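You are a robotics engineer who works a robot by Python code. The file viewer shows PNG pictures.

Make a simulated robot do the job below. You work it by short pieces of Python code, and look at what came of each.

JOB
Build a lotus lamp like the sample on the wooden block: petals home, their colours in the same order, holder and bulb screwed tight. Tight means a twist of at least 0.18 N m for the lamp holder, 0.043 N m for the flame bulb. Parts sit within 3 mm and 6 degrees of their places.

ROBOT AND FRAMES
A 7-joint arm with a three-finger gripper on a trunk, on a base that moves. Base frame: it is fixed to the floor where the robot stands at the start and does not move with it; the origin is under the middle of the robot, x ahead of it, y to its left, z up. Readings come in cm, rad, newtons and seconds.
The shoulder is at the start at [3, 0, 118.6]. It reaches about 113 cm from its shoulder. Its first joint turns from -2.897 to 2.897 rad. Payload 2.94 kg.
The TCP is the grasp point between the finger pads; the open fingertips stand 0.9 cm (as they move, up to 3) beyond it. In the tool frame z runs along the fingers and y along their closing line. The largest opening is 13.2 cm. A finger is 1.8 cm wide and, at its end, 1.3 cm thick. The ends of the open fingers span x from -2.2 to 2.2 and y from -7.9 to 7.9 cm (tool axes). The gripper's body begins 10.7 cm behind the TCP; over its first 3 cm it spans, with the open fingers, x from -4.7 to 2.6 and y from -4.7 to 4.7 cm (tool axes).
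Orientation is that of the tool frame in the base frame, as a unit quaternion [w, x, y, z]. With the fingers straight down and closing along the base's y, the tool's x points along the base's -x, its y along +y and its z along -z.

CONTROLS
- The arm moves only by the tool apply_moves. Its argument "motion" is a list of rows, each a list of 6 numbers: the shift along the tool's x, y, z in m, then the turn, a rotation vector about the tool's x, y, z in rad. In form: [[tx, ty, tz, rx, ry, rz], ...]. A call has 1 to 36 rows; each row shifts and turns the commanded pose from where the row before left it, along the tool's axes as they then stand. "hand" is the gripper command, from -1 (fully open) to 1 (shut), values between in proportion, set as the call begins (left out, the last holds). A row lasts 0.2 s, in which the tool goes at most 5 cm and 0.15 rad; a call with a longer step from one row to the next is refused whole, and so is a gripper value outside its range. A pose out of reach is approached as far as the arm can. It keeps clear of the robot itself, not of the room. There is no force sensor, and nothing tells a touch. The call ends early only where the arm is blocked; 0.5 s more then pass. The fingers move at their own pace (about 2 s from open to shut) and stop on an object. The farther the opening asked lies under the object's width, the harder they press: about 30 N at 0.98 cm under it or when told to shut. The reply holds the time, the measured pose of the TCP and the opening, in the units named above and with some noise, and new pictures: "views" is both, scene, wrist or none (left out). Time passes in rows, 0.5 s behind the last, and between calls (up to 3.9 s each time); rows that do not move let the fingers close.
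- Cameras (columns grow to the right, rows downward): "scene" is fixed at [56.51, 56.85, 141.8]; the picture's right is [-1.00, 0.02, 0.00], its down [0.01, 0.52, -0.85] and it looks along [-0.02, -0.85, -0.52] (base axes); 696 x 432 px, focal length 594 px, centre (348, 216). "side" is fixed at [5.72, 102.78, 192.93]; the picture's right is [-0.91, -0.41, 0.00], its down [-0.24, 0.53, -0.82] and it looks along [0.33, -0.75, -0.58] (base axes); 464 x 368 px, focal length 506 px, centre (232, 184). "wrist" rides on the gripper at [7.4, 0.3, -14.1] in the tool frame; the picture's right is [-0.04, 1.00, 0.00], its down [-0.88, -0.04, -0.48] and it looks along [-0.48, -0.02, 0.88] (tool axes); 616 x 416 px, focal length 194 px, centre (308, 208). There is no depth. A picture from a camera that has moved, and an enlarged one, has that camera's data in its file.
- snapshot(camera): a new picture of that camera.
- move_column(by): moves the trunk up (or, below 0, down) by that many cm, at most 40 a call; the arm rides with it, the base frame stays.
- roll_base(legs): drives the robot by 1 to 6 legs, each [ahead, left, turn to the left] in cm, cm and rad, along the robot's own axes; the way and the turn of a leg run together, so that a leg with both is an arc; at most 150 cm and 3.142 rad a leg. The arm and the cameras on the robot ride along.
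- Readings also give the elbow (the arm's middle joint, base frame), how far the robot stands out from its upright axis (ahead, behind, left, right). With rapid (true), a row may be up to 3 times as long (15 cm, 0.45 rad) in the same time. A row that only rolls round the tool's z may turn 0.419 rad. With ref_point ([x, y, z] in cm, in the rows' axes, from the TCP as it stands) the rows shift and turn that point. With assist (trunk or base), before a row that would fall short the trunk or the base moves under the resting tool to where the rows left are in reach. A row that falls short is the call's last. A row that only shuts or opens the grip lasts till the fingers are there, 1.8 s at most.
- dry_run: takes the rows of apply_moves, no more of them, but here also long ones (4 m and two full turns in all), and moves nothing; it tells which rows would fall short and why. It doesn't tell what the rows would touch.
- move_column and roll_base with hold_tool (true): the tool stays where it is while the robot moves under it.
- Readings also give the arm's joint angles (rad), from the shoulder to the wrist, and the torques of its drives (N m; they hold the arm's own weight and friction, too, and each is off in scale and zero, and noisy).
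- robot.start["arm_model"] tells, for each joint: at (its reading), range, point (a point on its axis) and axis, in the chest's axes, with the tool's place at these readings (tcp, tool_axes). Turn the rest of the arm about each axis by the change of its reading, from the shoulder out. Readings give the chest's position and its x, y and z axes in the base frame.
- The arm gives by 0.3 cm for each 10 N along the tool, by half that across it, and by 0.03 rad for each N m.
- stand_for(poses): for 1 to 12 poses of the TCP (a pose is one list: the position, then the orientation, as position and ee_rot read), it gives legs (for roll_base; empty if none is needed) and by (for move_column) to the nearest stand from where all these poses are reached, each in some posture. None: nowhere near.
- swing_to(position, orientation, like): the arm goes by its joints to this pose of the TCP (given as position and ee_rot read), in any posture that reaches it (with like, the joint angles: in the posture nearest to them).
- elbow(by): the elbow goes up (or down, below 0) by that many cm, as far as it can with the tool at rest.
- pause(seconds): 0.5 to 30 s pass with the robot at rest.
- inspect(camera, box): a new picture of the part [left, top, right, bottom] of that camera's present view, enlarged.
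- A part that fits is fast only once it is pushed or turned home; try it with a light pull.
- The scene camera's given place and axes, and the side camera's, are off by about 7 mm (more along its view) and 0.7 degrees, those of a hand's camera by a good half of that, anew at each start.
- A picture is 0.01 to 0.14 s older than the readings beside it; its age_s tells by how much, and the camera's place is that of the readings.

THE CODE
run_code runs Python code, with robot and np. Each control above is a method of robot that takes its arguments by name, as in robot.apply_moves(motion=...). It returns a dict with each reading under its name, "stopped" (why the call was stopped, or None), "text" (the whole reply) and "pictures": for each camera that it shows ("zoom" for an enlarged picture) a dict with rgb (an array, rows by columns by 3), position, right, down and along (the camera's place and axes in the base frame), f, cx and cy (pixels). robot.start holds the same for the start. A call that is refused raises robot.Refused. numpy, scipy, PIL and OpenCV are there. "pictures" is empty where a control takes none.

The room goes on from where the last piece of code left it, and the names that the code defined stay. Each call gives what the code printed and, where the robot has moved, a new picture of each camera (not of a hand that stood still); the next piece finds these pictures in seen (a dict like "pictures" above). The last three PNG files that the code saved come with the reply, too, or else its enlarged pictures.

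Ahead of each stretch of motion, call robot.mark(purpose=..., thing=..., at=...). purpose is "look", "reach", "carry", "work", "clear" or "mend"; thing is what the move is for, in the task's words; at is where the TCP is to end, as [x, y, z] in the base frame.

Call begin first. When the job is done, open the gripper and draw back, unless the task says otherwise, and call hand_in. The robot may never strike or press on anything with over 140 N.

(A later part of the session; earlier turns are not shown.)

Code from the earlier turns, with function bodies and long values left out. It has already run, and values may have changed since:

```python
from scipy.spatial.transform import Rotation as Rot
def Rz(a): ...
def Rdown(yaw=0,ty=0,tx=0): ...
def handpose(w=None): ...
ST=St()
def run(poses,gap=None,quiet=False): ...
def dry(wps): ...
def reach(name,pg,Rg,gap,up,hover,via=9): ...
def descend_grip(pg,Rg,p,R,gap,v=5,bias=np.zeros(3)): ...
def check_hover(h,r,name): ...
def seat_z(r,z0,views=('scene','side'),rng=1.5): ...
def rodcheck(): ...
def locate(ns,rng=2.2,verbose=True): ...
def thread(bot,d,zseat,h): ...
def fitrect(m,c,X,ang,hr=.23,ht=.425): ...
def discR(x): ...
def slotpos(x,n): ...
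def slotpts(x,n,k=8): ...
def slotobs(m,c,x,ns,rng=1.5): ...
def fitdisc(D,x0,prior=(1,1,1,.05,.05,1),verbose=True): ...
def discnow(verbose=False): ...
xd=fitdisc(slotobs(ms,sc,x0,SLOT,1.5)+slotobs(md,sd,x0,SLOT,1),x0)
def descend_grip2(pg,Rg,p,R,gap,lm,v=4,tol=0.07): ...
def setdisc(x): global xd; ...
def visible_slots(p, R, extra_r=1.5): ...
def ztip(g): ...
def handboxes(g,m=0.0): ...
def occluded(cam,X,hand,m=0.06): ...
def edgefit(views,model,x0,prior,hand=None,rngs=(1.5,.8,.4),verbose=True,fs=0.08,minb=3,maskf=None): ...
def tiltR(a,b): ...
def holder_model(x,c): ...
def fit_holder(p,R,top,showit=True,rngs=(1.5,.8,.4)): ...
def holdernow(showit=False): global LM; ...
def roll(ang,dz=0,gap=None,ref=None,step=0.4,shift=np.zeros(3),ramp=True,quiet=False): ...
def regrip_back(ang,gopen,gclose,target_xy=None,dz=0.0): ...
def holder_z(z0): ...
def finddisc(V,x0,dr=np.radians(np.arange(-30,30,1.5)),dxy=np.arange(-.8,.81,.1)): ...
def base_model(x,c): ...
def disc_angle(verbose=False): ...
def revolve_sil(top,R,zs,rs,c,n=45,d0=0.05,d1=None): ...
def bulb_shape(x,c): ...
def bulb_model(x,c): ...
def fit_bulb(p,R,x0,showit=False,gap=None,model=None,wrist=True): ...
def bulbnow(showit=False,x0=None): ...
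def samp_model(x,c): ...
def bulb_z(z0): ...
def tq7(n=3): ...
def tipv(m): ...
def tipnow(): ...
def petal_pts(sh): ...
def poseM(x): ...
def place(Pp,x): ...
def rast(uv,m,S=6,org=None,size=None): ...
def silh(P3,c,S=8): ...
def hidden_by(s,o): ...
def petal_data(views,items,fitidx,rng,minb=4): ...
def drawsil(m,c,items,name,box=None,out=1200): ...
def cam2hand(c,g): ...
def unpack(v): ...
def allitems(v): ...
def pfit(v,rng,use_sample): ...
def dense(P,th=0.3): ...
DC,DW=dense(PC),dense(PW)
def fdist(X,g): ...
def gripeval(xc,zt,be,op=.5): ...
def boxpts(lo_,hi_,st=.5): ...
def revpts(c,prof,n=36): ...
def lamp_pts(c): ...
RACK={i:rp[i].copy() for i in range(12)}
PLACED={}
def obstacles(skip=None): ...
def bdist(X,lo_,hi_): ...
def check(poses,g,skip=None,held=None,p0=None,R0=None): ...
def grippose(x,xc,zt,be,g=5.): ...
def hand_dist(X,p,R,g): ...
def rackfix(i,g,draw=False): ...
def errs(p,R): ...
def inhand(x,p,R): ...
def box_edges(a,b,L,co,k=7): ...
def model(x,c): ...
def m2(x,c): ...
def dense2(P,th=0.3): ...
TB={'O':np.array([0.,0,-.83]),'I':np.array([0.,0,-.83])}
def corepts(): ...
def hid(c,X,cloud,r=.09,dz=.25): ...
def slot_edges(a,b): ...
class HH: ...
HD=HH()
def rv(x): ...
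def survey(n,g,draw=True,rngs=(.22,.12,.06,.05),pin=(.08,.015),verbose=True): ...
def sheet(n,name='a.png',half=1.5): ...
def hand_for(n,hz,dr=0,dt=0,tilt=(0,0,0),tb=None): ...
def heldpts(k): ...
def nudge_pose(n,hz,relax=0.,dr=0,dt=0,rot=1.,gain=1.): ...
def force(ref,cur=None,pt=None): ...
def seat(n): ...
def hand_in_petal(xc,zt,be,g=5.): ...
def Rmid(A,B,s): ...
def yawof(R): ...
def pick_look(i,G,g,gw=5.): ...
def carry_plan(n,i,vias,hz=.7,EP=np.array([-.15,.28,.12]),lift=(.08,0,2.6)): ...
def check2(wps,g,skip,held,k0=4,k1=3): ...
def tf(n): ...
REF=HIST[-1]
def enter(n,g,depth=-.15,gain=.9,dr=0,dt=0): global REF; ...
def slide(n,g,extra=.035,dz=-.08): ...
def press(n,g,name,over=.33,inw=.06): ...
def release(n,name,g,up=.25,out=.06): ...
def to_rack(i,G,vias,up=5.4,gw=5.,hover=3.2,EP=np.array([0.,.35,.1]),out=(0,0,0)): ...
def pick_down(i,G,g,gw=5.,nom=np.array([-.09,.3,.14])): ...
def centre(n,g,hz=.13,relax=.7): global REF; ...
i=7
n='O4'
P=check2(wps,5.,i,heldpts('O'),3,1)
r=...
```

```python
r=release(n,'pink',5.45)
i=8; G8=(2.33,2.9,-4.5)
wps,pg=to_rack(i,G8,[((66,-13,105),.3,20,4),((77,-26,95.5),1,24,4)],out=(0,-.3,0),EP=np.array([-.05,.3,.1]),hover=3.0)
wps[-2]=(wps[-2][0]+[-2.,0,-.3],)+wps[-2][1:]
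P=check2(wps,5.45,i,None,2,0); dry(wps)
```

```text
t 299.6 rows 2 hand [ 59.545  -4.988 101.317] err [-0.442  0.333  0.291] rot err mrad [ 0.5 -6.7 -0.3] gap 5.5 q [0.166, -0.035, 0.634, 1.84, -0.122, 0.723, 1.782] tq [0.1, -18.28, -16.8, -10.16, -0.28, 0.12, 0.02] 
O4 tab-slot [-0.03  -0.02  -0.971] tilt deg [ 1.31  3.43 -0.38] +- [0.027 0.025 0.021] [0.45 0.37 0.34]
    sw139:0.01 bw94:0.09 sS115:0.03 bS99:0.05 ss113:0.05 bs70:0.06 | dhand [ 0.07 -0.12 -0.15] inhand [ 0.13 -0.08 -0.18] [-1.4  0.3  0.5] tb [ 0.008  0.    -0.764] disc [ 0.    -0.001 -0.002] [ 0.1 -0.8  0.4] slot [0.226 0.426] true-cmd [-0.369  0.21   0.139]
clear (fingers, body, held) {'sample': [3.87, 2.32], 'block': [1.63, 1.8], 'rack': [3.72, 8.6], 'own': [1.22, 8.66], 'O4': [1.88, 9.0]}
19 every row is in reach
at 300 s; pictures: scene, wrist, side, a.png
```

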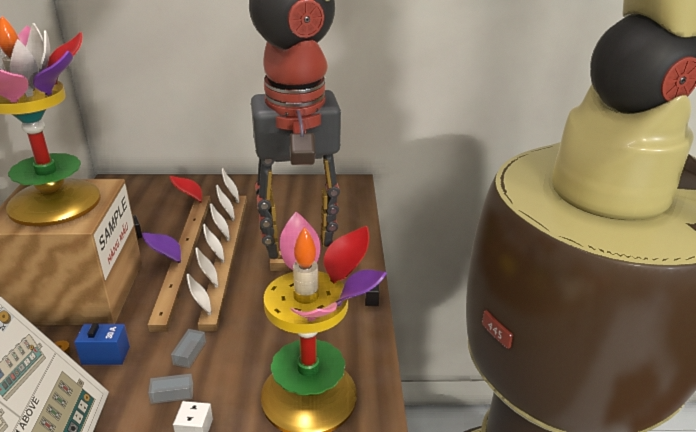

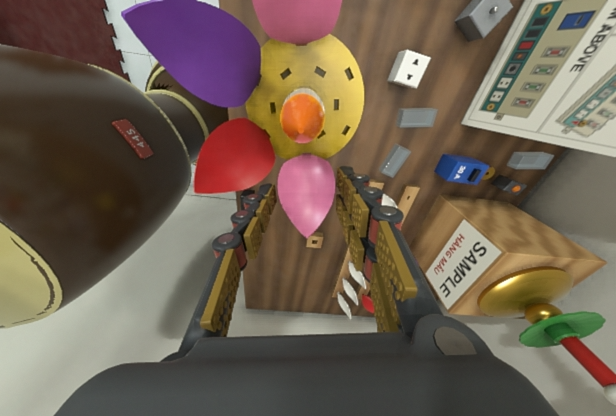

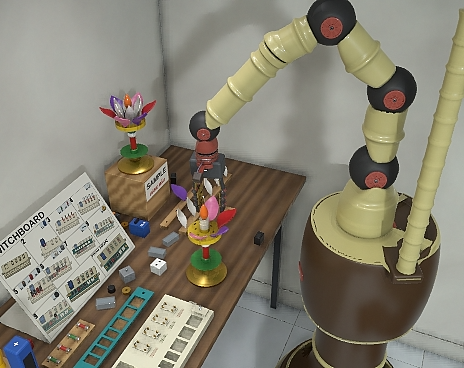

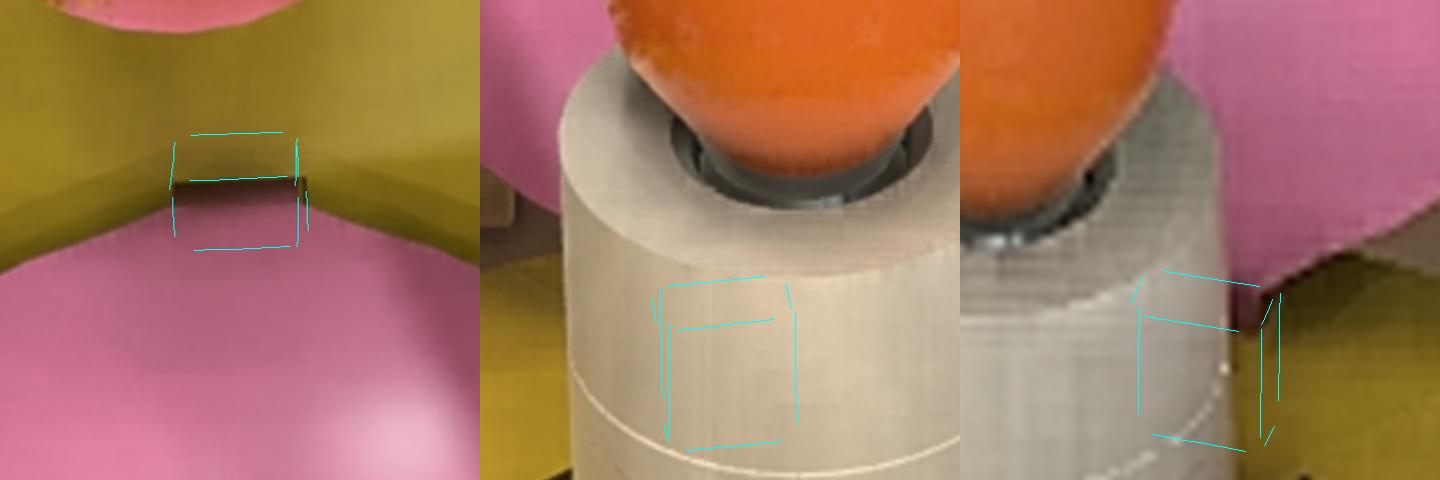

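```python
robot.mark(purpose='reach',thing='purple petal',at=[float(x) for x in pg])
run(P); x=pick_down(i,G8,5.5,nom=np.array([-.13,.29,.17]))
```

```text
t 304.4 rows 19 hand [ 84.191 -28.018  87.926] err [-0.077  0.287  0.234] rot err mrad [-0.6 -2.8 -1.3] gap 5.5 q [0.627, 0.668, 0.492, 1.187, -0.012, 0.768, -0.161] tq [-0.05, -35.17, -21.04, -10.3, -0.12, 0.0, 0.02] 
petal 8 shift [-0.009  0.062  0.143  0.004  0.001 -0.005] 101 0.21
e [-0.07  0.22  0.09] correction [ 0.07  0.02 -3.03]
t 305.7 rows 4 hand [ 84.234 -27.98   84.98 ] err [-0.107  0.301  0.321] rot err mrad [-4.3 -2.5  2.5] gap 5.5 q [0.623, 0.714, 0.503, 1.166, -0.012, 0.738, -0.157] tq [0.34, -35.31, -20.94, -10.3, -0.02, 0.15, 0.03] 
petal 8 shift [-0.019 -0.085  0.092  0.004  0.001 -0.006] 99 0.18
fingertip in petal frame [2.354 0.134 3.002] [ 0.224 -0.035 -0.245]
at 306 s; pictures: scene, wrist, side, b.png
```

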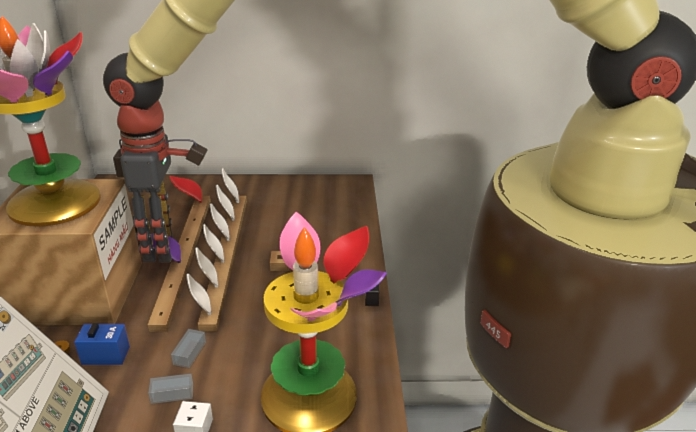

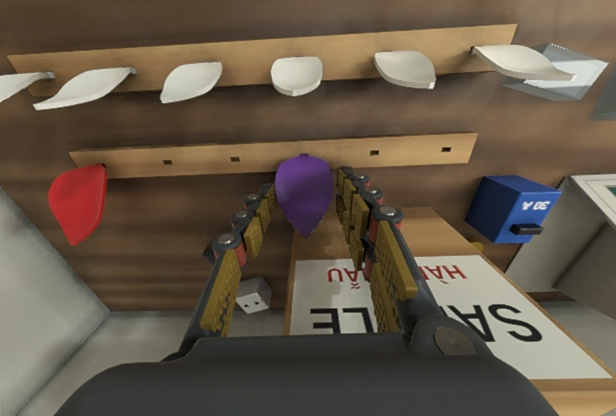

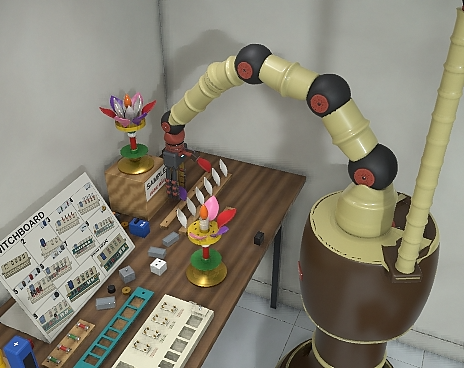

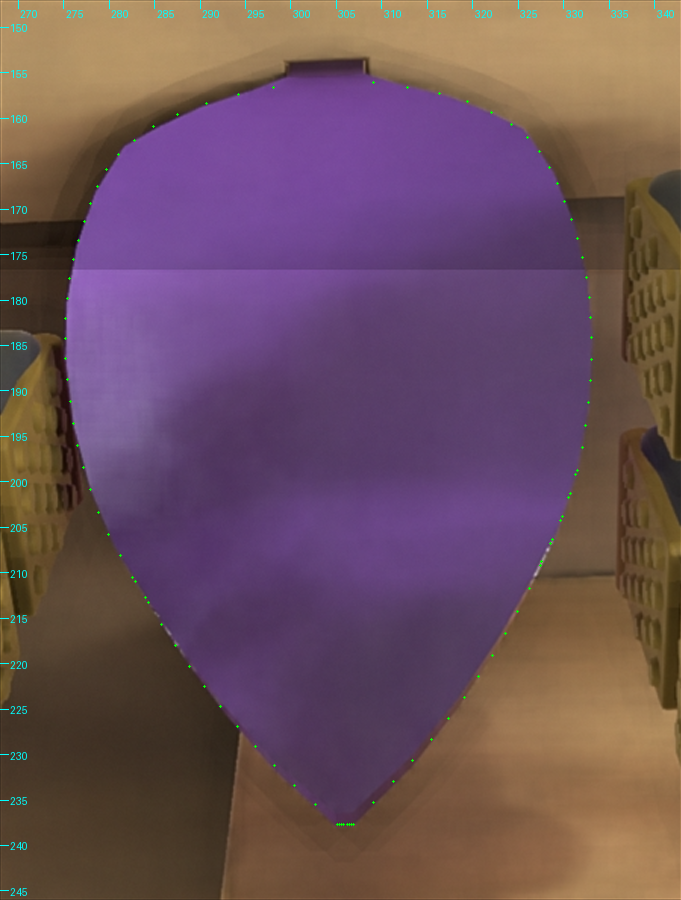

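```python
q=ST.p+[0,-.08,-.05]; run([(q,ST.R)]*3,4.35); x=pick_look(i,G8,4.9)
n='O5'
wps=carry_plan(n,i,[((80.3,-26,93.5),0,.03,12,3),((74,-15,101),0,.45,22,4),((2.8,-1.8,4.2),1,1,16,3)],EP=np.array([-.12,.3,.03]),lift=(.08,0,2.3))
P=check2(wps,5.,i,heldpts('O'),3,1); dry(wps); check(P[:5],5.,i,heldpts('O'))
P2=[hand_for(n,z) for z in (1,-1)]; check(P2[1:],5.5,None,None,*P2[0])
```

```text
t 307.0 rows 3 hand [ 84.186 -27.992  84.819] err [-0.155  0.37   0.209] rot err mrad [-3.7  1.7  2.7] gap 4.96 q [0.625, 0.717, 0.501, 1.164, -0.012, 0.74, -0.159] tq [0.47, -35.35, -21.29, -10.27, 0.01, -0.01, -0.04] 
petal 8 shift [-0.09   0.04   0.103  0.004  0.001 -0.009] 82 0.2
fingertip in petal frame [2.379 0.008 2.828] [ 0.161  0.217 -0.448]
end [ 64.81  -1.25 102.69] yaw -0.01 -0.35
clear (fingers, body, held) {'lamp': [3.52, 5.71, 1.44], 'sample': [5.86, 3.25, 7.63], 'block': [3.87, 4.45, 3.42], 'rack': [3.59, 9.0, 1.71], 'O4': [1.46, 8.7, 1.53]}
18 every row is in reach
clear (fingers, body, held) {'sample': [4.33, 2.49, 7.63], 'block': [1.51, 1.37, 1.06], 'rack': [3.13, 6.97, 0.2]}
clear (fingers, body, held) {'lamp': [2.47, 4.0], 'O4': [0.31, 6.54]}
at 307 s; pictures: scene, wrist, side, b.png
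```

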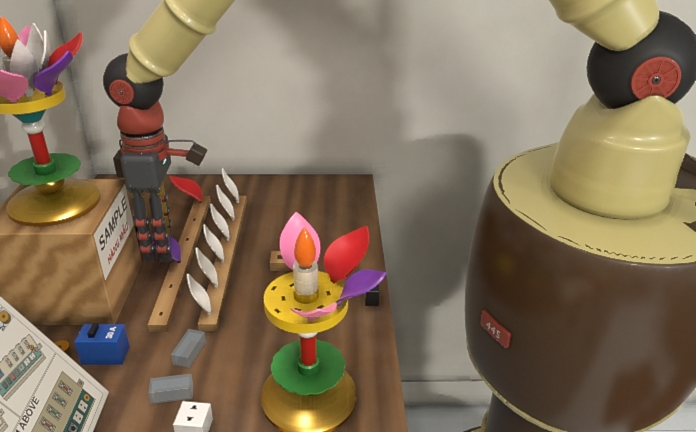

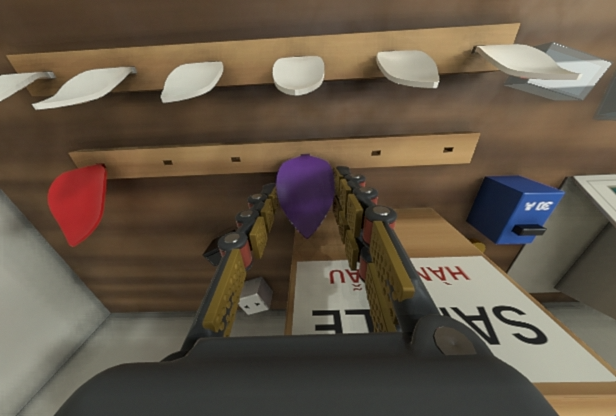

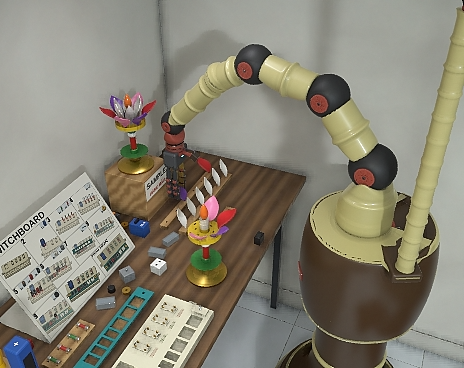

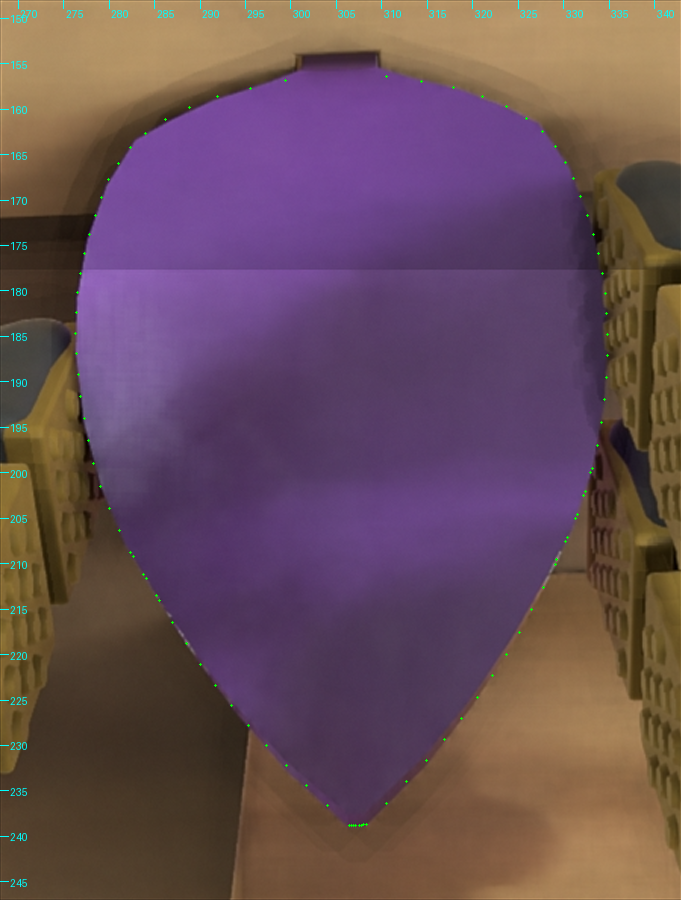

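```python
robot.mark(purpose='carry',thing='purple petal',at=[float(x) for x in hand_for(n,-1)[0]])
run(P); del RACK[i]
HD.tbp=np.array([.02,.01,.02]); r=survey(n,4.96,tr=.1)
```

```text
t 311.6 rows 18 hand [ 64.612  -1.024 102.898] err [-0.198  0.225  0.206] rot err mrad [-3.  -0.8 -3.5] gap 4.96 q [0.131, 0.037, 0.59, 1.745, -0.079, 0.71, 0.731] tq [0.65, -21.0, -17.46, -10.29, -0.09, -0.06, -0.03] 
O5 tab-slot [0.021 0.051 0.742] tilt deg [ 0.61 -0.03  0.21] +- [0.004 0.004 0.006] [0.21 0.29 0.23]
    sw136:0.02 tw26:0.02 bw77:0.12 sS114:0.03 tS33:0.05 bS25:0.11 ss111:0.04 ts33:0.03 bs32:0.03 | dhand [ 0.12  0.07 -0.17] inhand [ 0.02  0.03 -0.02] [-0.8  0.1 -0.3] tb [-0.002  0.002 -0.743] disc [ 0.001 -0.007 -0.005] [-0.3 -0.2  0.1] slot [0.226 0.426] true-cmd [-0.076  0.297  0.031]
at 312 s; pictures: scene, wrist, side, a.png
```

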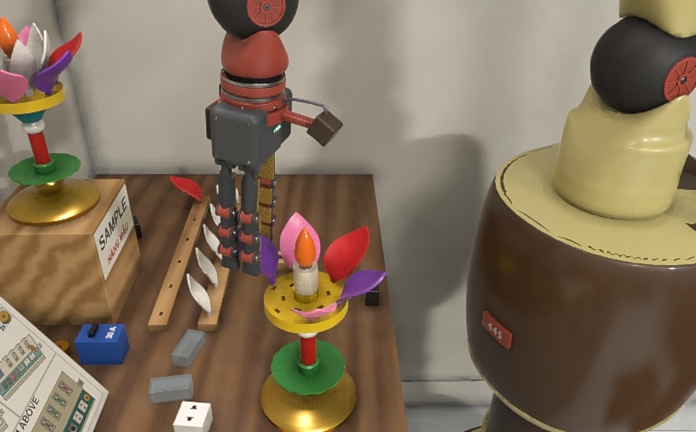

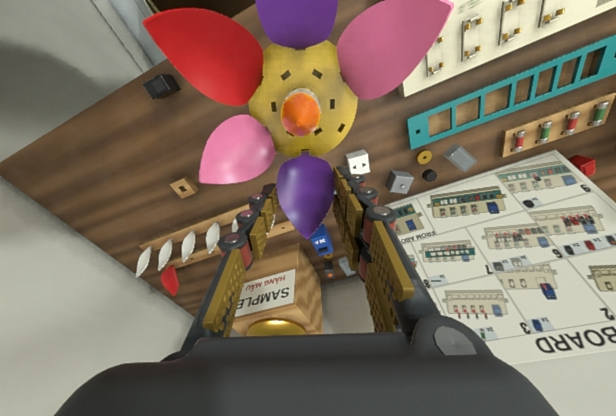

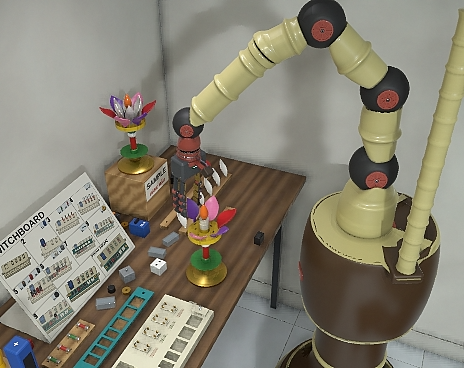

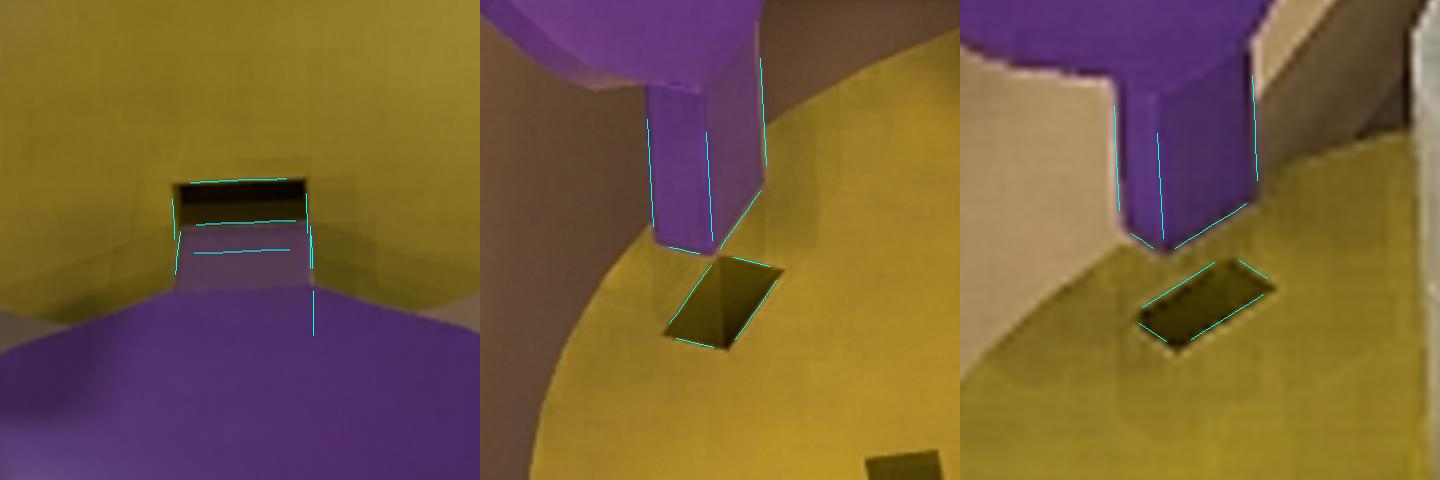

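```python
NOM=np.array([-.16,.29,0.03]); r=centre(n,4.96,hz=.14,relax=.7)
```

```text
cmd [ 0.045  0.017 -0.603]
t 312.5 rows 2 hand [ 64.679  -0.948 102.28 ] err [-0.175  0.285  0.191] rot err mrad [-3.3 -6.1  4.5] gap 4.96 q [0.126, 0.045, 0.595, 1.742, -0.094, 0.705, 0.747] tq [0.72, -21.3, -17.74, -10.26, -0.01, -0.06, -0.13] 
O5 tab-slot [ 0.117 -0.014  0.157] tilt deg [ 0.09 -0.16  0.29] +- [0.004 0.004 0.006] [0.19 0.22 0.22]
    sw130:0.02 tw26:0.04 bw80:0.10 sS109:0.03 tS33:0.04 bS25:0.14 ss103:0.04 ts33:0.04 bs31:0.04 | dhand [ 0.12 -0.03 -0.12] inhand [-0.01  0.    0.01] [-0.   0.1 -0. ] tb [-0.002  0.003 -0.748] disc [ 0.    -0.001 -0.001] [-0.  -0.2  0.3] slot [0.226 0.426] true-cmd [-0.059  0.256  0.075]
at 312 s; pictures: scene, wrist, side, a.png
```

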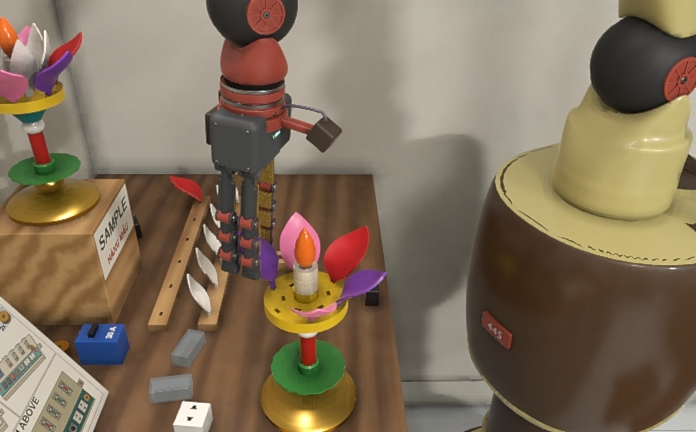

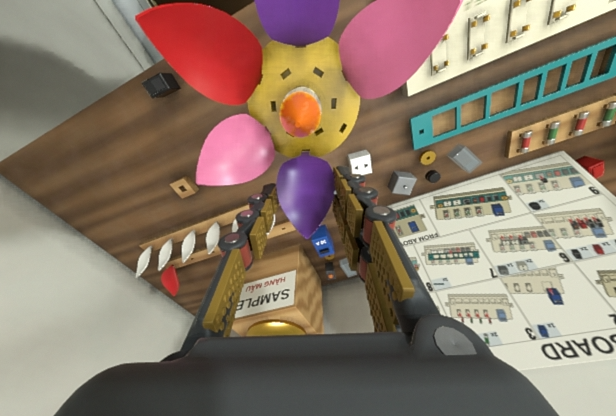

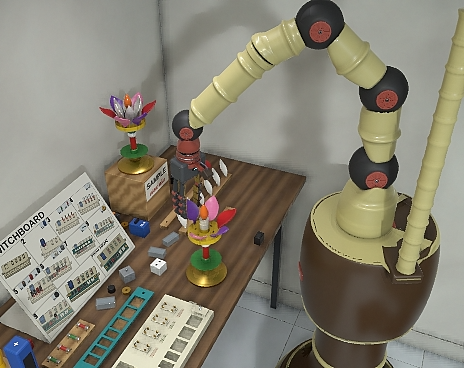

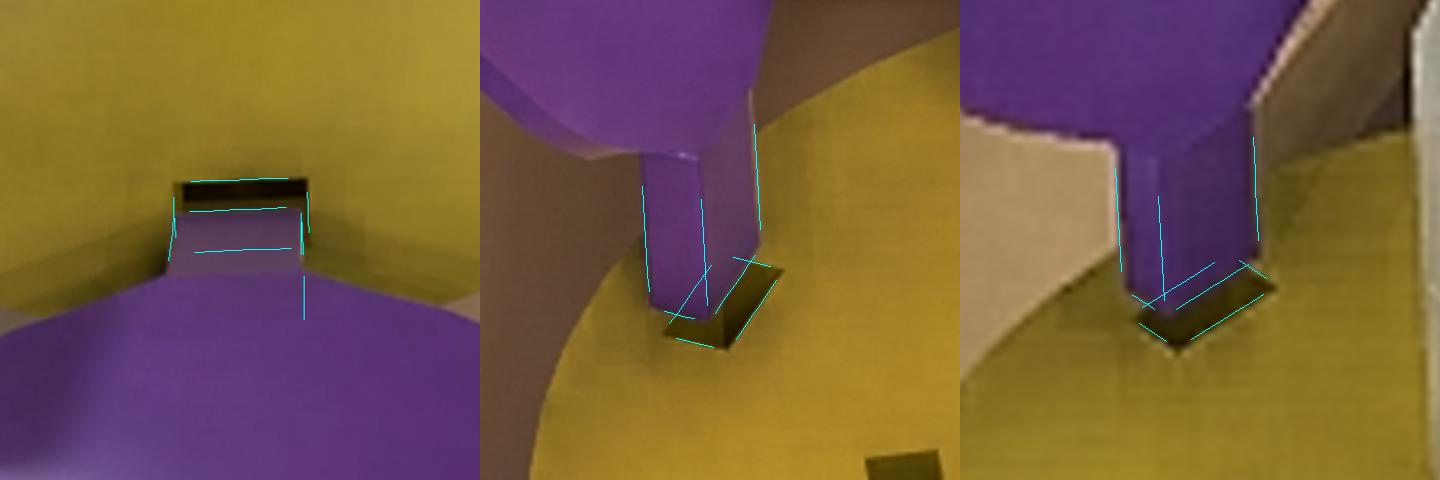

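```python
r,F=enter(n,4.96,depth=-.16,gain=.7)
if r[2]<-.08: r,F=press(n,4.96,'purple',over=.28,inw=.05)
```

```text
cmd [-0.073  0.038 -0.317]
t 313.3 rows 3 hand [ 64.594  -0.891 101.913] err [-0.188  0.304  0.14 ] rot err mrad [-2.5 -6.7  0.1] gap 4.96 q [0.124, 0.045, 0.599, 1.744, -0.096, 0.696, 0.752] tq [-0.07, -21.66, -17.22, -9.77, -0.1, -0.11, -0.07] 
O5 tab-slot [-0.025  0.    -0.148] tilt deg [ 0.13 -0.25  0.32] +- [0.006 0.006 0.014] [0.24 0.26 0.26]
    sw122:0.02 tw12:0.08 bw79:0.10 sS108:0.03 tS18:0.06 bS25:0.12 ss100:0.04 ts18:0.04 bs28:0.05 | dhand [ 0.06 -0.02 -0.05] inhand [-0.   -0.    0.01] [-0.  -0.  -0.1] tb [-0.     0.001 -0.743] disc [-0.    -0.002 -0.001] [-0.1  0.3 -0.3] slot [0.226 0.426] true-cmd [-0.126  0.28   0.09 ]
force r,t,z [-0.2  0.1 -0.4]
force r,t,z [-0.2  0.1 -0.4]
t 314.5 rows 5 hand [ 64.467  -0.921 101.127] err [-0.285  0.267  0.486] rot err mrad [-6.3 -5.6  2.8] gap 4.96 q [0.12, 0.059, 0.606, 1.738, -0.101, 0.684, 0.757] tq [-1.51, -18.34, -15.91, -8.97, 0.52, -0.42, 0.01] 
O5 tab-slot [-0.05   0.023 -0.981] tilt deg [-0.37  0.4  -0.04] +- [0.028 0.023 0.018] [0.35 0.54 0.33]
    sw120:0.02 bw77:0.12 sS107:0.02 bS25:0.13 ss100:0.04 bs29:0.02 | dhand [ 0.22  0.06 -0.1 ] inhand [ 0.02 -0.01 -0.01] [0.4 0.7 0.4] tb [-0.002 -0.    -0.743] disc [-0.001  0.001 -0.001] [ 0.4  0.8 -0.3] slot [0.226 0.426] true-cmd [-0.07   0.326  0.383]
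force r,t,z [-1.2  3.  -5.7]
at 315 s; pictures: scene, wrist, side, a.png
```

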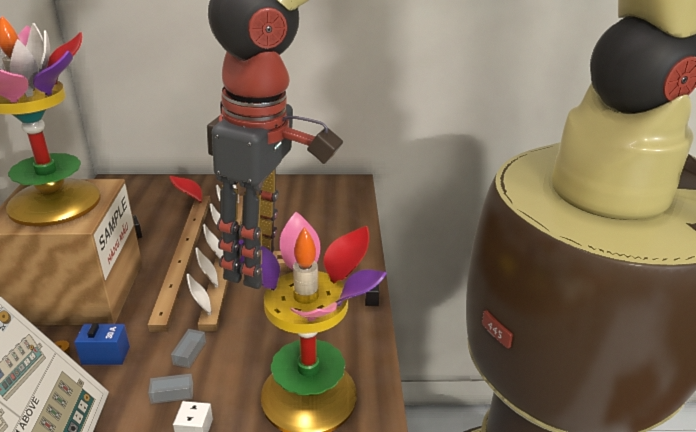

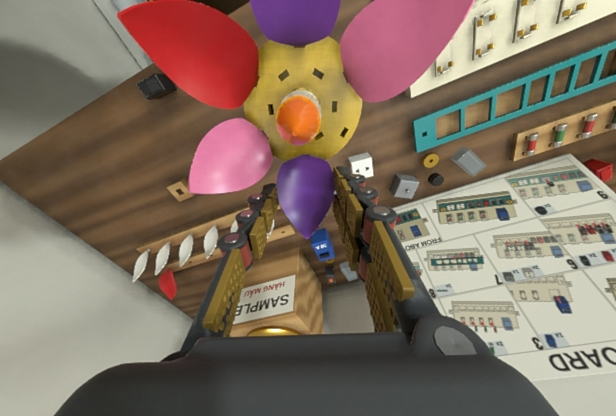

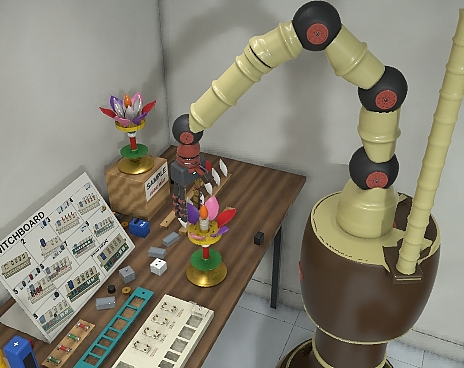

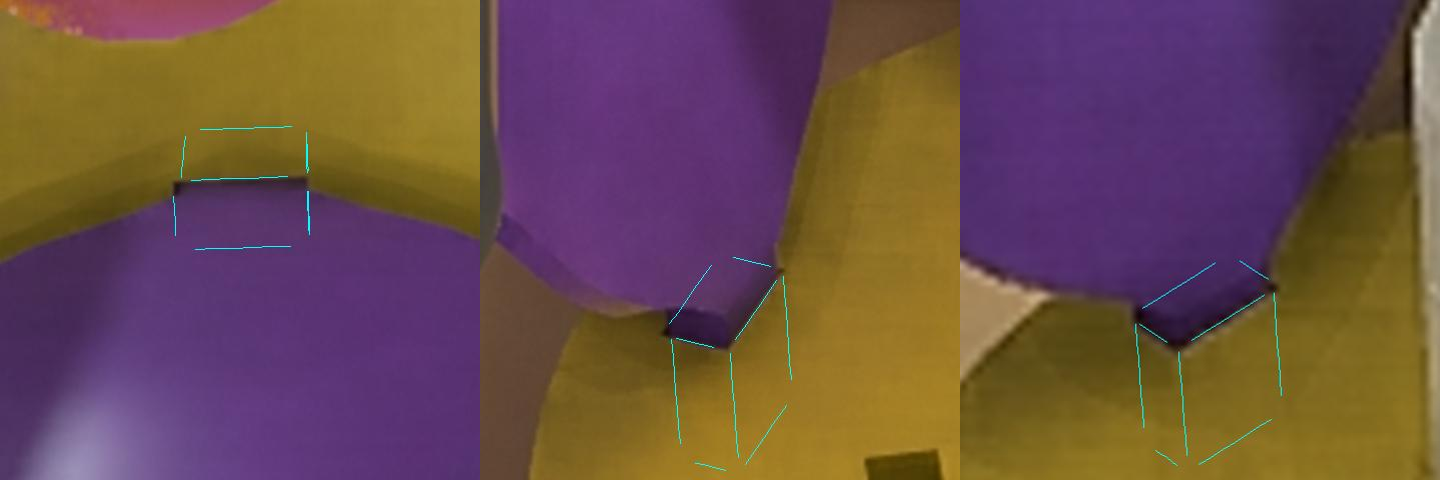

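```python
def release(n,name,g,up=.2):
    sR=slotpos(xd,n)[1]; robot.mark(purpose='clear',thing=name+' petal',at=[float(x) for x in ST.p+[0,0,5]])
    F,_=force(REF); q=ST.p+[0,0,up]-F*[.02,.02,0]; run([(q,ST.R)]*2,g)
    PLACED[n]=name; a,A=seat(n); p,R=handpose(); HD.h,HD.R=R.T@(a-p),R.T@A
    r=survey(n,g,pin=(.15,.02),rngs=(.25,.15,.08,.05)); setdisc(HD.last['x']); return r
r=release(n,'purple',5.45)
# grip search for the last petal, in its own frame
sp_,sR_=slotpos(xd,'O0'); a0=sp_+sR_@([0,0,-1.]-TB['O'])
NB=[]
for m in ('O5','O1'):
    a,A=seat(m); X=(DC.reshape(-1,3)@A.T+a-a0)@sR_; NB.append(X[np.abs(X[:,1])<6])
edge=DC.reshape(-1,3); edge=edge[np.abs(edge[:,1])>1.2]
def geval(xc,zt,be,ga,al,op=.35):
    R=Rz(np.radians(ga))@Rdown(0,np.radians(be),np.radians(al)); p=np.array([xc,0,zt]); X=(edge-p)@R; C=[]
    for sg,sel in ((-1,np.abs(X[:,0])<.86),(1,(np.abs(X[:,0])>.44)&(np.abs(X[:,0])<2.16))):
        k=sel&(X[:,2]<-.02)&(X[:,1]*sg>0)
        if not k.any(): return None
        Y=X[k]; h=-Y[:,2]; e=Y[:,1]*sg-np.where(h<.2,.2-np.sqrt(np.maximum(.04-(.2-h)**2,0)),0); j=e.argmax(); C.append((Y[j],e[j]))
    g=C[0][1]+C[1][1]; p=p+R[:,1]*(C[1][1]-C[0][1])/2; d=C[1][0]-C[0][0]; d/=np.linalg.norm(d)
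    cl=[fdist((N-p)@R,g+op).min() for N in NB]; cl0=[fdist((N-p)@R,g).min() for N in NB]
    cp=[c[0]@R.T+np.array([xc,0,zt]) for c in C]; dp=R@d
    return dict(g=g,p=p,R=R,h=(-C[0][0][2],-C[1][0][2]),x=(C[0][0][0],C[1][0][0]),ang=np.degrees(np.arccos(d[1])),angp=np.degrees(np.arccos(dp[1])),cl=cl,cl0=cl0,cp=cp)
res=[]
for be in (0,8,16,24):
  for ga in (0,-5,-10,-15):
    for al in (0,-4,4):
      for xc in (2.2,2.4,2.6,2.8,3.0):
        for zt in (2.8,3.0,3.2,3.4,3.6):
            o=geval(xc,zt,be,ga,al)
            if o and min(o['cl'])>.1 and min(o['h'])>.4: res.append((max(o['ang'],o['angp']),(xc,zt,be,ga,al),o))
res.sort(key=lambda t:t[0]); print(len(res))
for s,k,o in res[:30]: print(k,'g %.2f ang %.0f %.0f'%(o['g'],o['ang'],o['angp']),'h',np.round(o['h'],2),'x',np.round(o['x'],2),'cl',np.round(o['cl'],2),np.round(o['cl0'],2),np.round(o['cp'],2).tolist())
```

```text
t 315.3 rows 2 hand [ 64.412  -0.796 100.957] err [-0.343  0.456  0.116] rot err mrad [-8.3 -2.1  3.1] gap 5.44 q [0.12, 0.058, 0.607, 1.742, -0.101, 0.684, 0.759] tq [1.15, -21.39, -18.02, -9.95, 0.03, -0.15, -0.1] 
O5 tab-slot [-0.05  -0.004 -0.975] tilt deg [-0.53  3.86 -0.25] +- [0.031 0.026 0.023] [0.44 0.61 0.37]
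    sw121:0.01 bw91:0.08 sS107:0.02 bS25:0.12 ss102:0.04 bs38:0.03 | dhand [ 0.14 -0.04 -0.02] inhand [ 0.16 -0.01 -0.04] [0.5 0.7 0.2] tb [-0.002  0.    -0.743] disc [-0.     0.    -0.001] [-0.1  0.2  0. ] slot [0.226 0.426] true-cmd [-0.208  0.419  0.098]
code150:23: RuntimeWarning: invalid value encountered in arccos
  return dict(g=g,p=p,R=R,h=(-C[0][0][2],-C[1][0][2]),x=(C[0][0][0],C[1][0][0]),ang=np.degrees(np.arccos(d[1])),angp=np.degrees(np.arccos(dp[1])),cl=cl,cl0=cl0,cp=cp)
97
(2.8, 3.2, 8, -5, -4) g 4.93 ang 3 4 h [0.58 0.4 ] x [0.85 1.02] cl [0.57 0.14] [0.66 0.25] [[1.8, -2.48, 3.72], [2.08, 2.44, 3.91]]
(2.6, 2.8, 24, -5, -4) g 4.89 ang 5 2 h [0.89 0.54] x [0.84 1.12] cl [0.57 0.27] [0.63 0.37] [[1.91, -2.47, 3.8], [2.08, 2.44, 3.91]]
(2.6, 3.0, 16, -5, -4) g 4.95 ang 2 5 h [0.6 0.5] x [0.84 0.96] cl [0.45 0.18] [0.53 0.28] [[1.69, -2.49, 3.64], [2.08, 2.44, 3.91]]
(2.6, 2.8, 8, -10, 4) g 4.96 ang 5 6 h [0.72 0.99] x [0.86 1.24] cl [0.14 0.13] [0.25 0.16] [[1.43, -2.49, 3.81], [1.91, 2.47, 3.8]]
(2.6, 3.0, 8, -10, 4) g 4.96 ang 5 6 h [0.52 0.79] x [0.83 1.21] cl [0.15 0.11] [0.25 0.15] [[1.43, -2.49, 3.81], [1.91, 2.47, 3.8]]
(2.8, 3.0, 16, -5, -4) g 4.88 ang 6 2 h [0.8  0.45] x [0.83 1.15] cl [0.66 0.26] [0.74 0.36] [[1.96, -2.46, 3.83], [2.08, 2.44, 3.91]]
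(3.0, 2.8, 8, -10, 0) g 4.88 ang 6 6 h [0.85 1.04] x [0.83 1.31] cl [0.48 0.52] [0.58 0.55] [[1.85, -2.47, 3.76], [2.25, 2.41, 4.01]]
(2.8, 2.8, 24, -10, 0) g 4.88 ang 6 6 h [0.67 0.72] x [0.85 1.37] cl [0.47 0.55] [0.57 0.59] [[1.85, -2.47, 3.76], [2.25, 2.41, 4.01]]
(2.8, 3.2, 8, -10, 4) g 4.93 ang 6 4 h [0.43 0.57] x [0.86 1.38] cl [0.35 0.28] [0.47 0.34] [[1.59, -2.48, 3.93], [1.91, 2.47, 3.8]]
(3.0, 3.0, 8, -10, 0) g 4.89 ang 6 6 h [0.61 0.84] x [0.85 1.28] cl [0.47 0.51] [0.57 0.55] [[1.8, -2.48, 3.72], [2.25, 2.41, 4.01]]
(3.0, 3.2, 8, -10, 0) g 4.89 ang 6 6 h [0.41 0.64] x [0.82 1.26] cl [0.49 0.52] [0.59 0.57] [[1.8, -2.48, 3.72], [2.25, 2.41, 4.01]]
(2.8, 2.8, 0, -10, 4) g 4.94 ang 6 4 h [0.91 1.15] x [0.82 1.31] cl [0.19 0.2 ] [0.29 0.24] [[1.53, -2.48, 3.9], [1.91, 2.47, 3.8]]
(2.8, 3.0, 0, -10, 4) g 4.94 ang 6 4 h [0.71 0.95] x [0.82 1.31] cl [0.22 0.21] [0.32 0.25] [[1.53, -2.48, 3.9], [1.91, 2.47, 3.8]]
(2.8, 3.2, 0, -10, 4) g 4.94 ang 6 4 h [0.51 0.75] x [0.82 1.31] cl [0.24 0.22] [0.35 0.27] [[1.53, -2.48, 3.9], [1.91, 2.47, 3.8]]
(2.8, 2.8, 16, -5, -4) g 4.86 ang 6 1 h [1.05 0.64] x [0.84 1.2 ] cl [0.7 0.2] [0.78 0.27] [[2.02, -2.45, 3.87], [2.08, 2.44, 3.91]]
(3.0, 3.0, 16, -10, 0) g 4.86 ang 6 5 h [0.59 0.65] x [0.84 1.39] cl [0.56 0.62] [0.67 0.66] [[1.91, -2.47, 3.8], [2.25, 2.41, 4.01]]
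(2.4, 2.8, 24, 0, -4) g 4.93 ang 6 4 h [0.88 0.47] x [0.86 1.24] cl [0.69 0.15] [0.74 0.26] [[1.91, -2.47, 3.8], [1.53, 2.48, 3.9]]
(3.0, 2.8, 16, -10, -4) g 4.84 ang 6 6 h [1.01 0.83] x [0.86 1.29] cl [0.56 0.67] [0.65 0.72] [[1.96, -2.46, 3.83], [2.43, 2.37, 4.11]]
(3.0, 3.6, 0, -10, 0) g 4.90 ang 3 7 h [0.41 0.41] x [0.86 1.15] cl [0.44 0.45] [0.56 0.5 ] [[1.7, -2.47, 4.01], [2.25, 2.41, 4.01]]
(2.6, 3.0, 16, -10, 4) g 4.94 ang 7 3 h [0.5  0.46] x [0.84 1.41] cl [0.27 0.16] [0.37 0.26] [[1.53, -2.48, 3.9], [1.74, 2.48, 3.68]]
(3.0, 3.0, 24, -10, -4) g 4.81 ang 7 6 h [0.75 0.46] x [0.85 1.34] cl [0.59 0.86] [0.69 0.92] [[2.02, -2.45, 3.87], [2.43, 2.37, 4.11]]
(3.0, 2.8, 8, -5, -4) g 4.85 ang 7 0 h [1.17 0.77] x [0.85 1.28] cl [0.78 0.25] [0.87 0.32] [[2.08, -2.44, 3.91], [2.08, 2.44, 3.91]]
(3.0, 3.0, 8, -5, -4) g 4.85 ang 7 0 h [0.97 0.57] x [0.83 1.25] cl [0.78 0.27] [0.87 0.32] [[2.08, -2.44, 3.91], [2.08, 2.44, 3.91]]
(3.0, 2.8, 16, -10, 0) g 4.85 ang 7 4 h [0.83 0.85] x [0.86 1.44] cl [0.58 0.6 ] [0.67 0.65] [[1.96, -2.46, 3.83], [2.25, 2.41, 4.01]]
(2.4, 2.8, 24, -5, -4) g 4.97 ang 1 7 h [0.63 0.62] x [0.85 0.94] cl [0.36 0.2 ] [0.42 0.3 ] [[1.59, -2.5, 3.56], [2.08, 2.44, 3.91]]
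(2.8, 2.8, 16, -10, 0) g 4.91 ang 6 7 h [0.68 0.9 ] x [0.83 1.25] cl [0.38 0.41] [0.47 0.47] [[1.74, -2.48, 3.68], [2.25, 2.41, 4.01]]
(3.0, 2.8, 0, -5, -4) g 4.89 ang 7 1 h [1.21 0.83] x [0.82 1.31] cl [0.62 0.12] [0.7  0.19] [[1.96, -2.46, 3.83], [1.91, 2.47, 3.8]]
(3.0, 3.0, 0, -5, -4) g 4.89 ang 7 1 h [1.01 0.63] x [0.82 1.31] cl [0.64 0.14] [0.73 0.2 ] [[1.96, -2.46, 3.83], [1.91, 2.47, 3.8]]
(3.0, 3.2, 0, -5, -4) g 4.89 ang 7 1 h [0.81 0.43] x [0.82 1.31] cl [0.66 0.15] [0.75 0.22] [[1.96, -2.46, 3.83], [1.91, 2.47, 3.8]]
(3.0, 3.0, 16, -10, -4) g 4.86 ang 5 7 h [0.77 0.64] x [0.84 1.24] cl [0.52 0.68] [0.62 0.73] [[1.91, -2.47, 3.8], [2.43, 2.37, 4.11]]
at 315 s; pictures: scene, wrist, side, a.png
```

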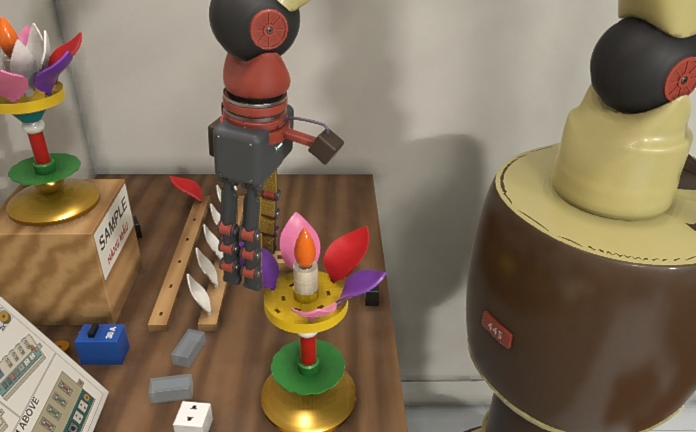

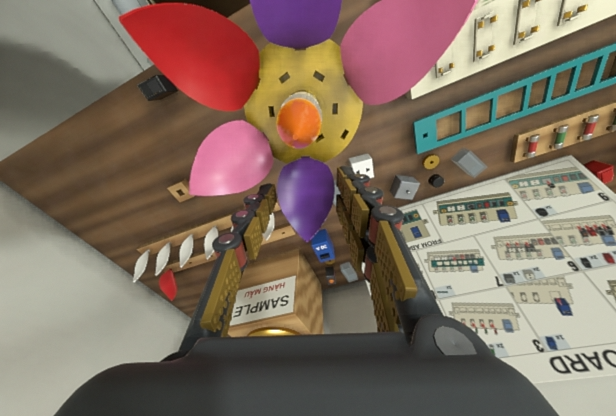

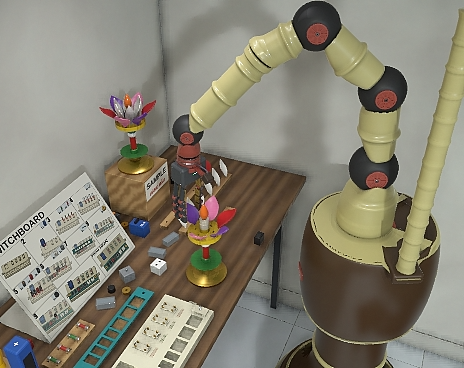

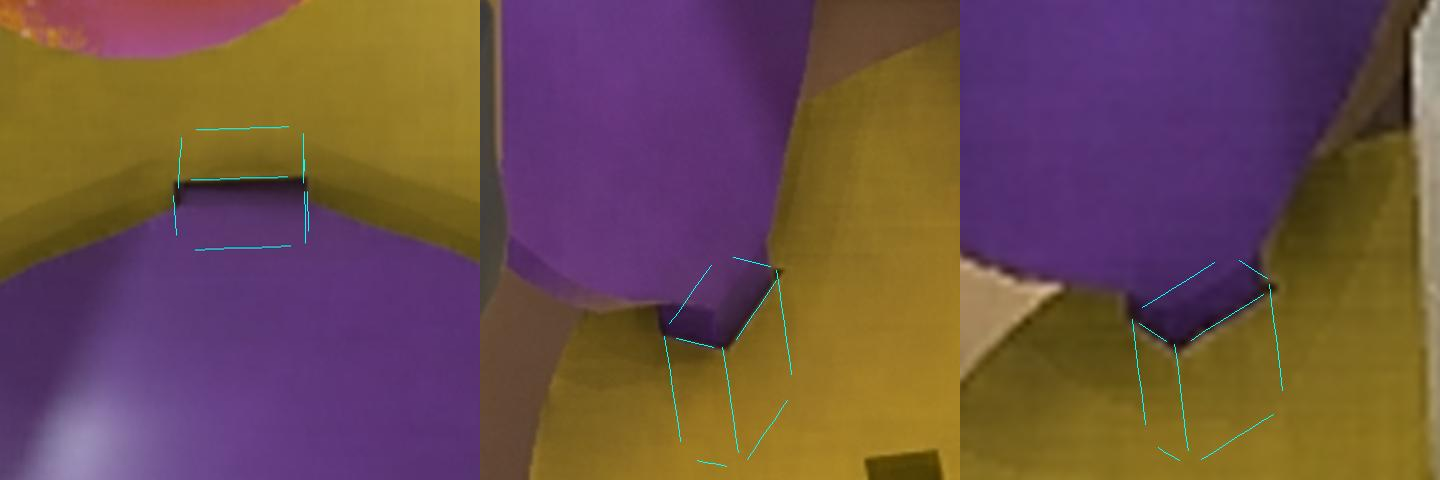

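```python
o=geval(2.95,2.85,3,-10,0,.5); print({k:np.round(v_,2) for k,v_ in o.items()})
GL=(o['p']-o['R'][:,2]*ztip(4.9),o['R'])      # TCP pose in the petal frame
_gp=grippose
def grippose(x,*G):
    if isinstance(G[0],np.ndarray):
        p,R=poseM(x); return p+R@G[0],R@G[1]
    return _gp(x,*G)
def pick_look(i,G,g,gw=5.):
    x,p,R=rackfix(i,g,True); pg,Rg=grippose(x,*G,gw); A=poseM(x)[1]
    HD.off=p-pg; print('hand off the planned grip',(A.T@(p-pg)).round(3),np.degrees(Rot.from_matrix(R@Rg.T).as_rotvec()).round(2))
    HD.h,HD.R=inhand(x,p,R); return x
i=11; wps,pg=to_rack(i,grippose(RACK[i],*GL),[((70,-10,105.5),.15,20,4),((81,-44,96),1,26,5)],out=(.3,-.1,0),EP=np.array([-.05,.3,.1]),hover=3.0)
P=check2(wps,5.45,i,None,2,0); dry(wps)
pgg,Rgg=grippose(RACK[i],*GL); check([(pgg,Rgg)],5.45,i,None,pgg+[0,0,3],Rgg); print(pgg)
```

```text
{'g': np.float64(4.92), 'p': array([ 2.91, -0.2 ,  2.85]), 'R': array([[-0.98,  0.17, -0.05],
       [ 0.17,  0.98,  0.01],
       [ 0.05,  0.  , -1.  ]]), 'h': array([0.75, 1.1 ]), 'x': array([0.85, 1.16]), 'ang': np.float64(5.5), 'angp': np.float64(7.82), 'cl': array([0.3 , 0.39]), 'cl0': array([0.44, 0.45]), 'cp': array([[ 1.69, -2.49,  3.64],
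       [ 2.25,  2.41,  4.01]])}
clear (fingers, body, held) {'own': [0.83, 8.29], 'O4': [3.76, 9.0], 'O5': [1.31, 9.0]}
18 every row is in reach
clear (fingers, body, held) {'rack': [2.68, 7.95], 'own': [0.25, 5.41]}
[ 85.013 -48.677  84.688]
at 315 s; pictures: scene, wrist, side
```

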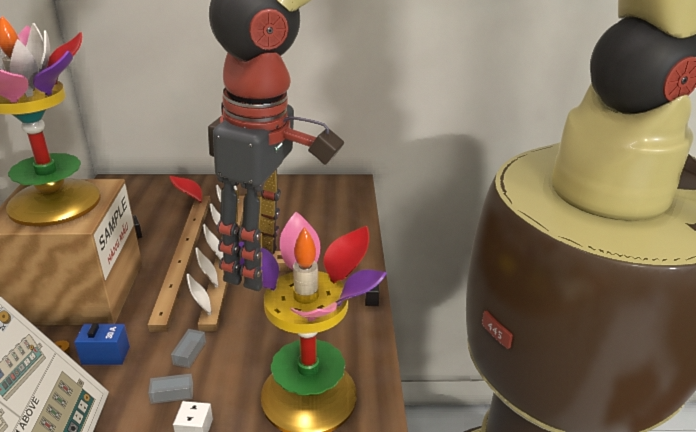

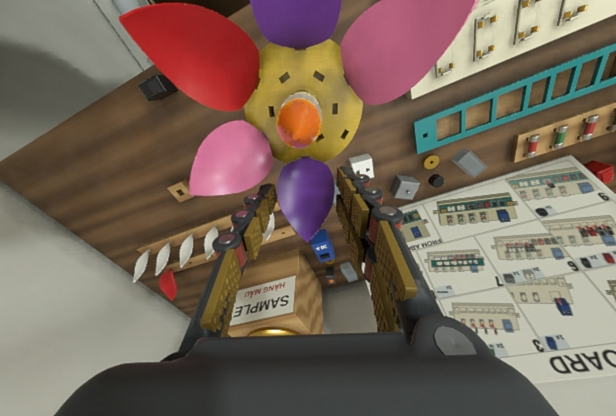

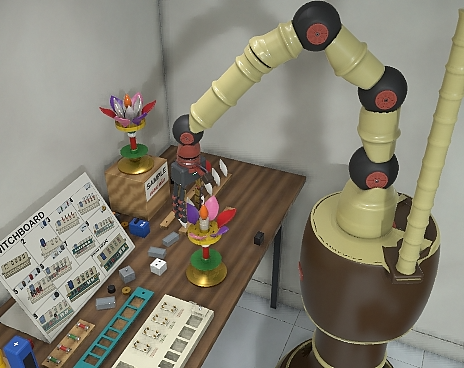

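```python
robot.mark(purpose='reach',thing='red petal',at=[float(x) for x in pg])
run(P); x=pick_down(i,GL,5.45,nom=np.array([-.1,.29,.17]))
```

```text
Traceback (most recent call last):
  File "code152", line 3, in <module>
    run(P); x=pick_down(i,GL,5.45,nom=np.array([-.1,.29,.17]))
    ~~~^^^
  File "code17", line 55, in run
    r=robot.apply_moves(motion=torows(ch),views='wrist',**kw)
Refused: row 7 steps farther than a row can; nothing moved
at 315 s; pictures: scene, wrist, side
```

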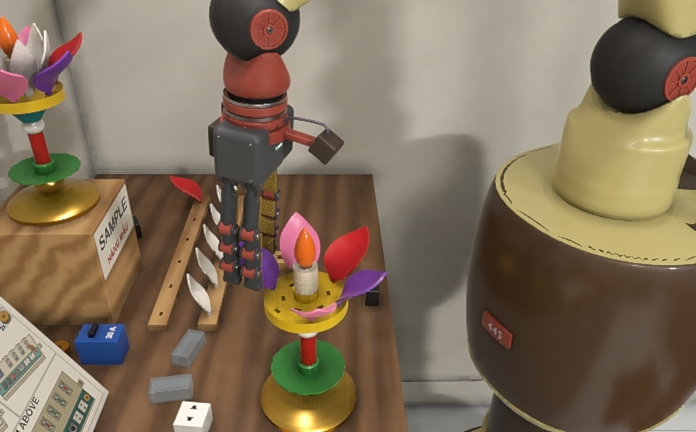

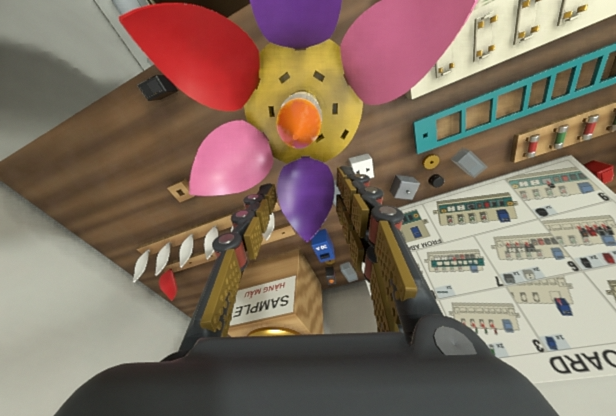

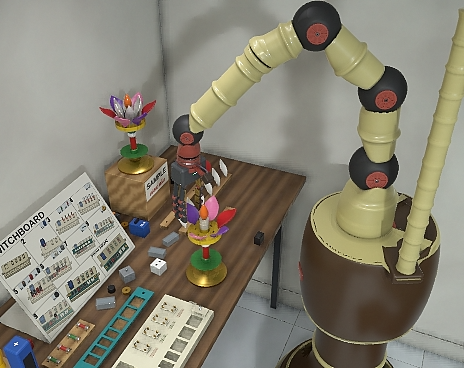

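```python
wps,pg=to_rack(i,grippose(RACK[i],*GL),[((70,-10,105.5),.15,20,4),((81,-44,96),1,23.5,5)],out=(.3,-.1,0),EP=np.array([-.05,.3,.1]),hover=3.0)
P=check2(wps,5.45,i,None,2,0)
run(P); x=pick_down(i,GL,5.45,nom=np.array([-.1,.29,.17]))
```

```text
clear (fingers, body, held) {'own': [0.83, 8.29], 'O4': [3.7, 9.0], 'O5': [1.34, 9.0]}
t 320.2 rows 19 hand [ 84.999 -48.466  88.007] err [-0.063  0.512  0.419] rot err mrad [-2.2 -3.3  2.2] gap 5.44 q [0.876, 0.99, 0.297, 0.834, -0.052, 1.121, -0.22] tq [0.02, -40.12, -22.48, -12.05, -0.15, 0.33, -0.05] 
petal 11 shift [-0.037  0.06   0.147  0.002  0.001 -0.005] 101 0.15
e [-0.03  0.45  0.27] correction [ 0.04 -0.13 -3.12]
t 321.5 rows 4 hand [ 84.975 -48.67   84.821] err [-0.126  0.437  0.357] rot err mrad [-3.3 -2.3  0.1] gap 5.44 q [0.88, 1.038, 0.3, 0.81, -0.052, 1.098, -0.213] tq [0.61, -40.97, -22.29, -10.95, -0.12, 0.33, -0.07] 
petal 11 shift [-0.022  0.096  0.127  0.002  0.001 -0.003] 100 0.21
hand off the planned grip [-0.019 -0.064  0.008] [-0.14 -0.01 -0.18]
at 321 s; pictures: scene, wrist, side, b.png
```

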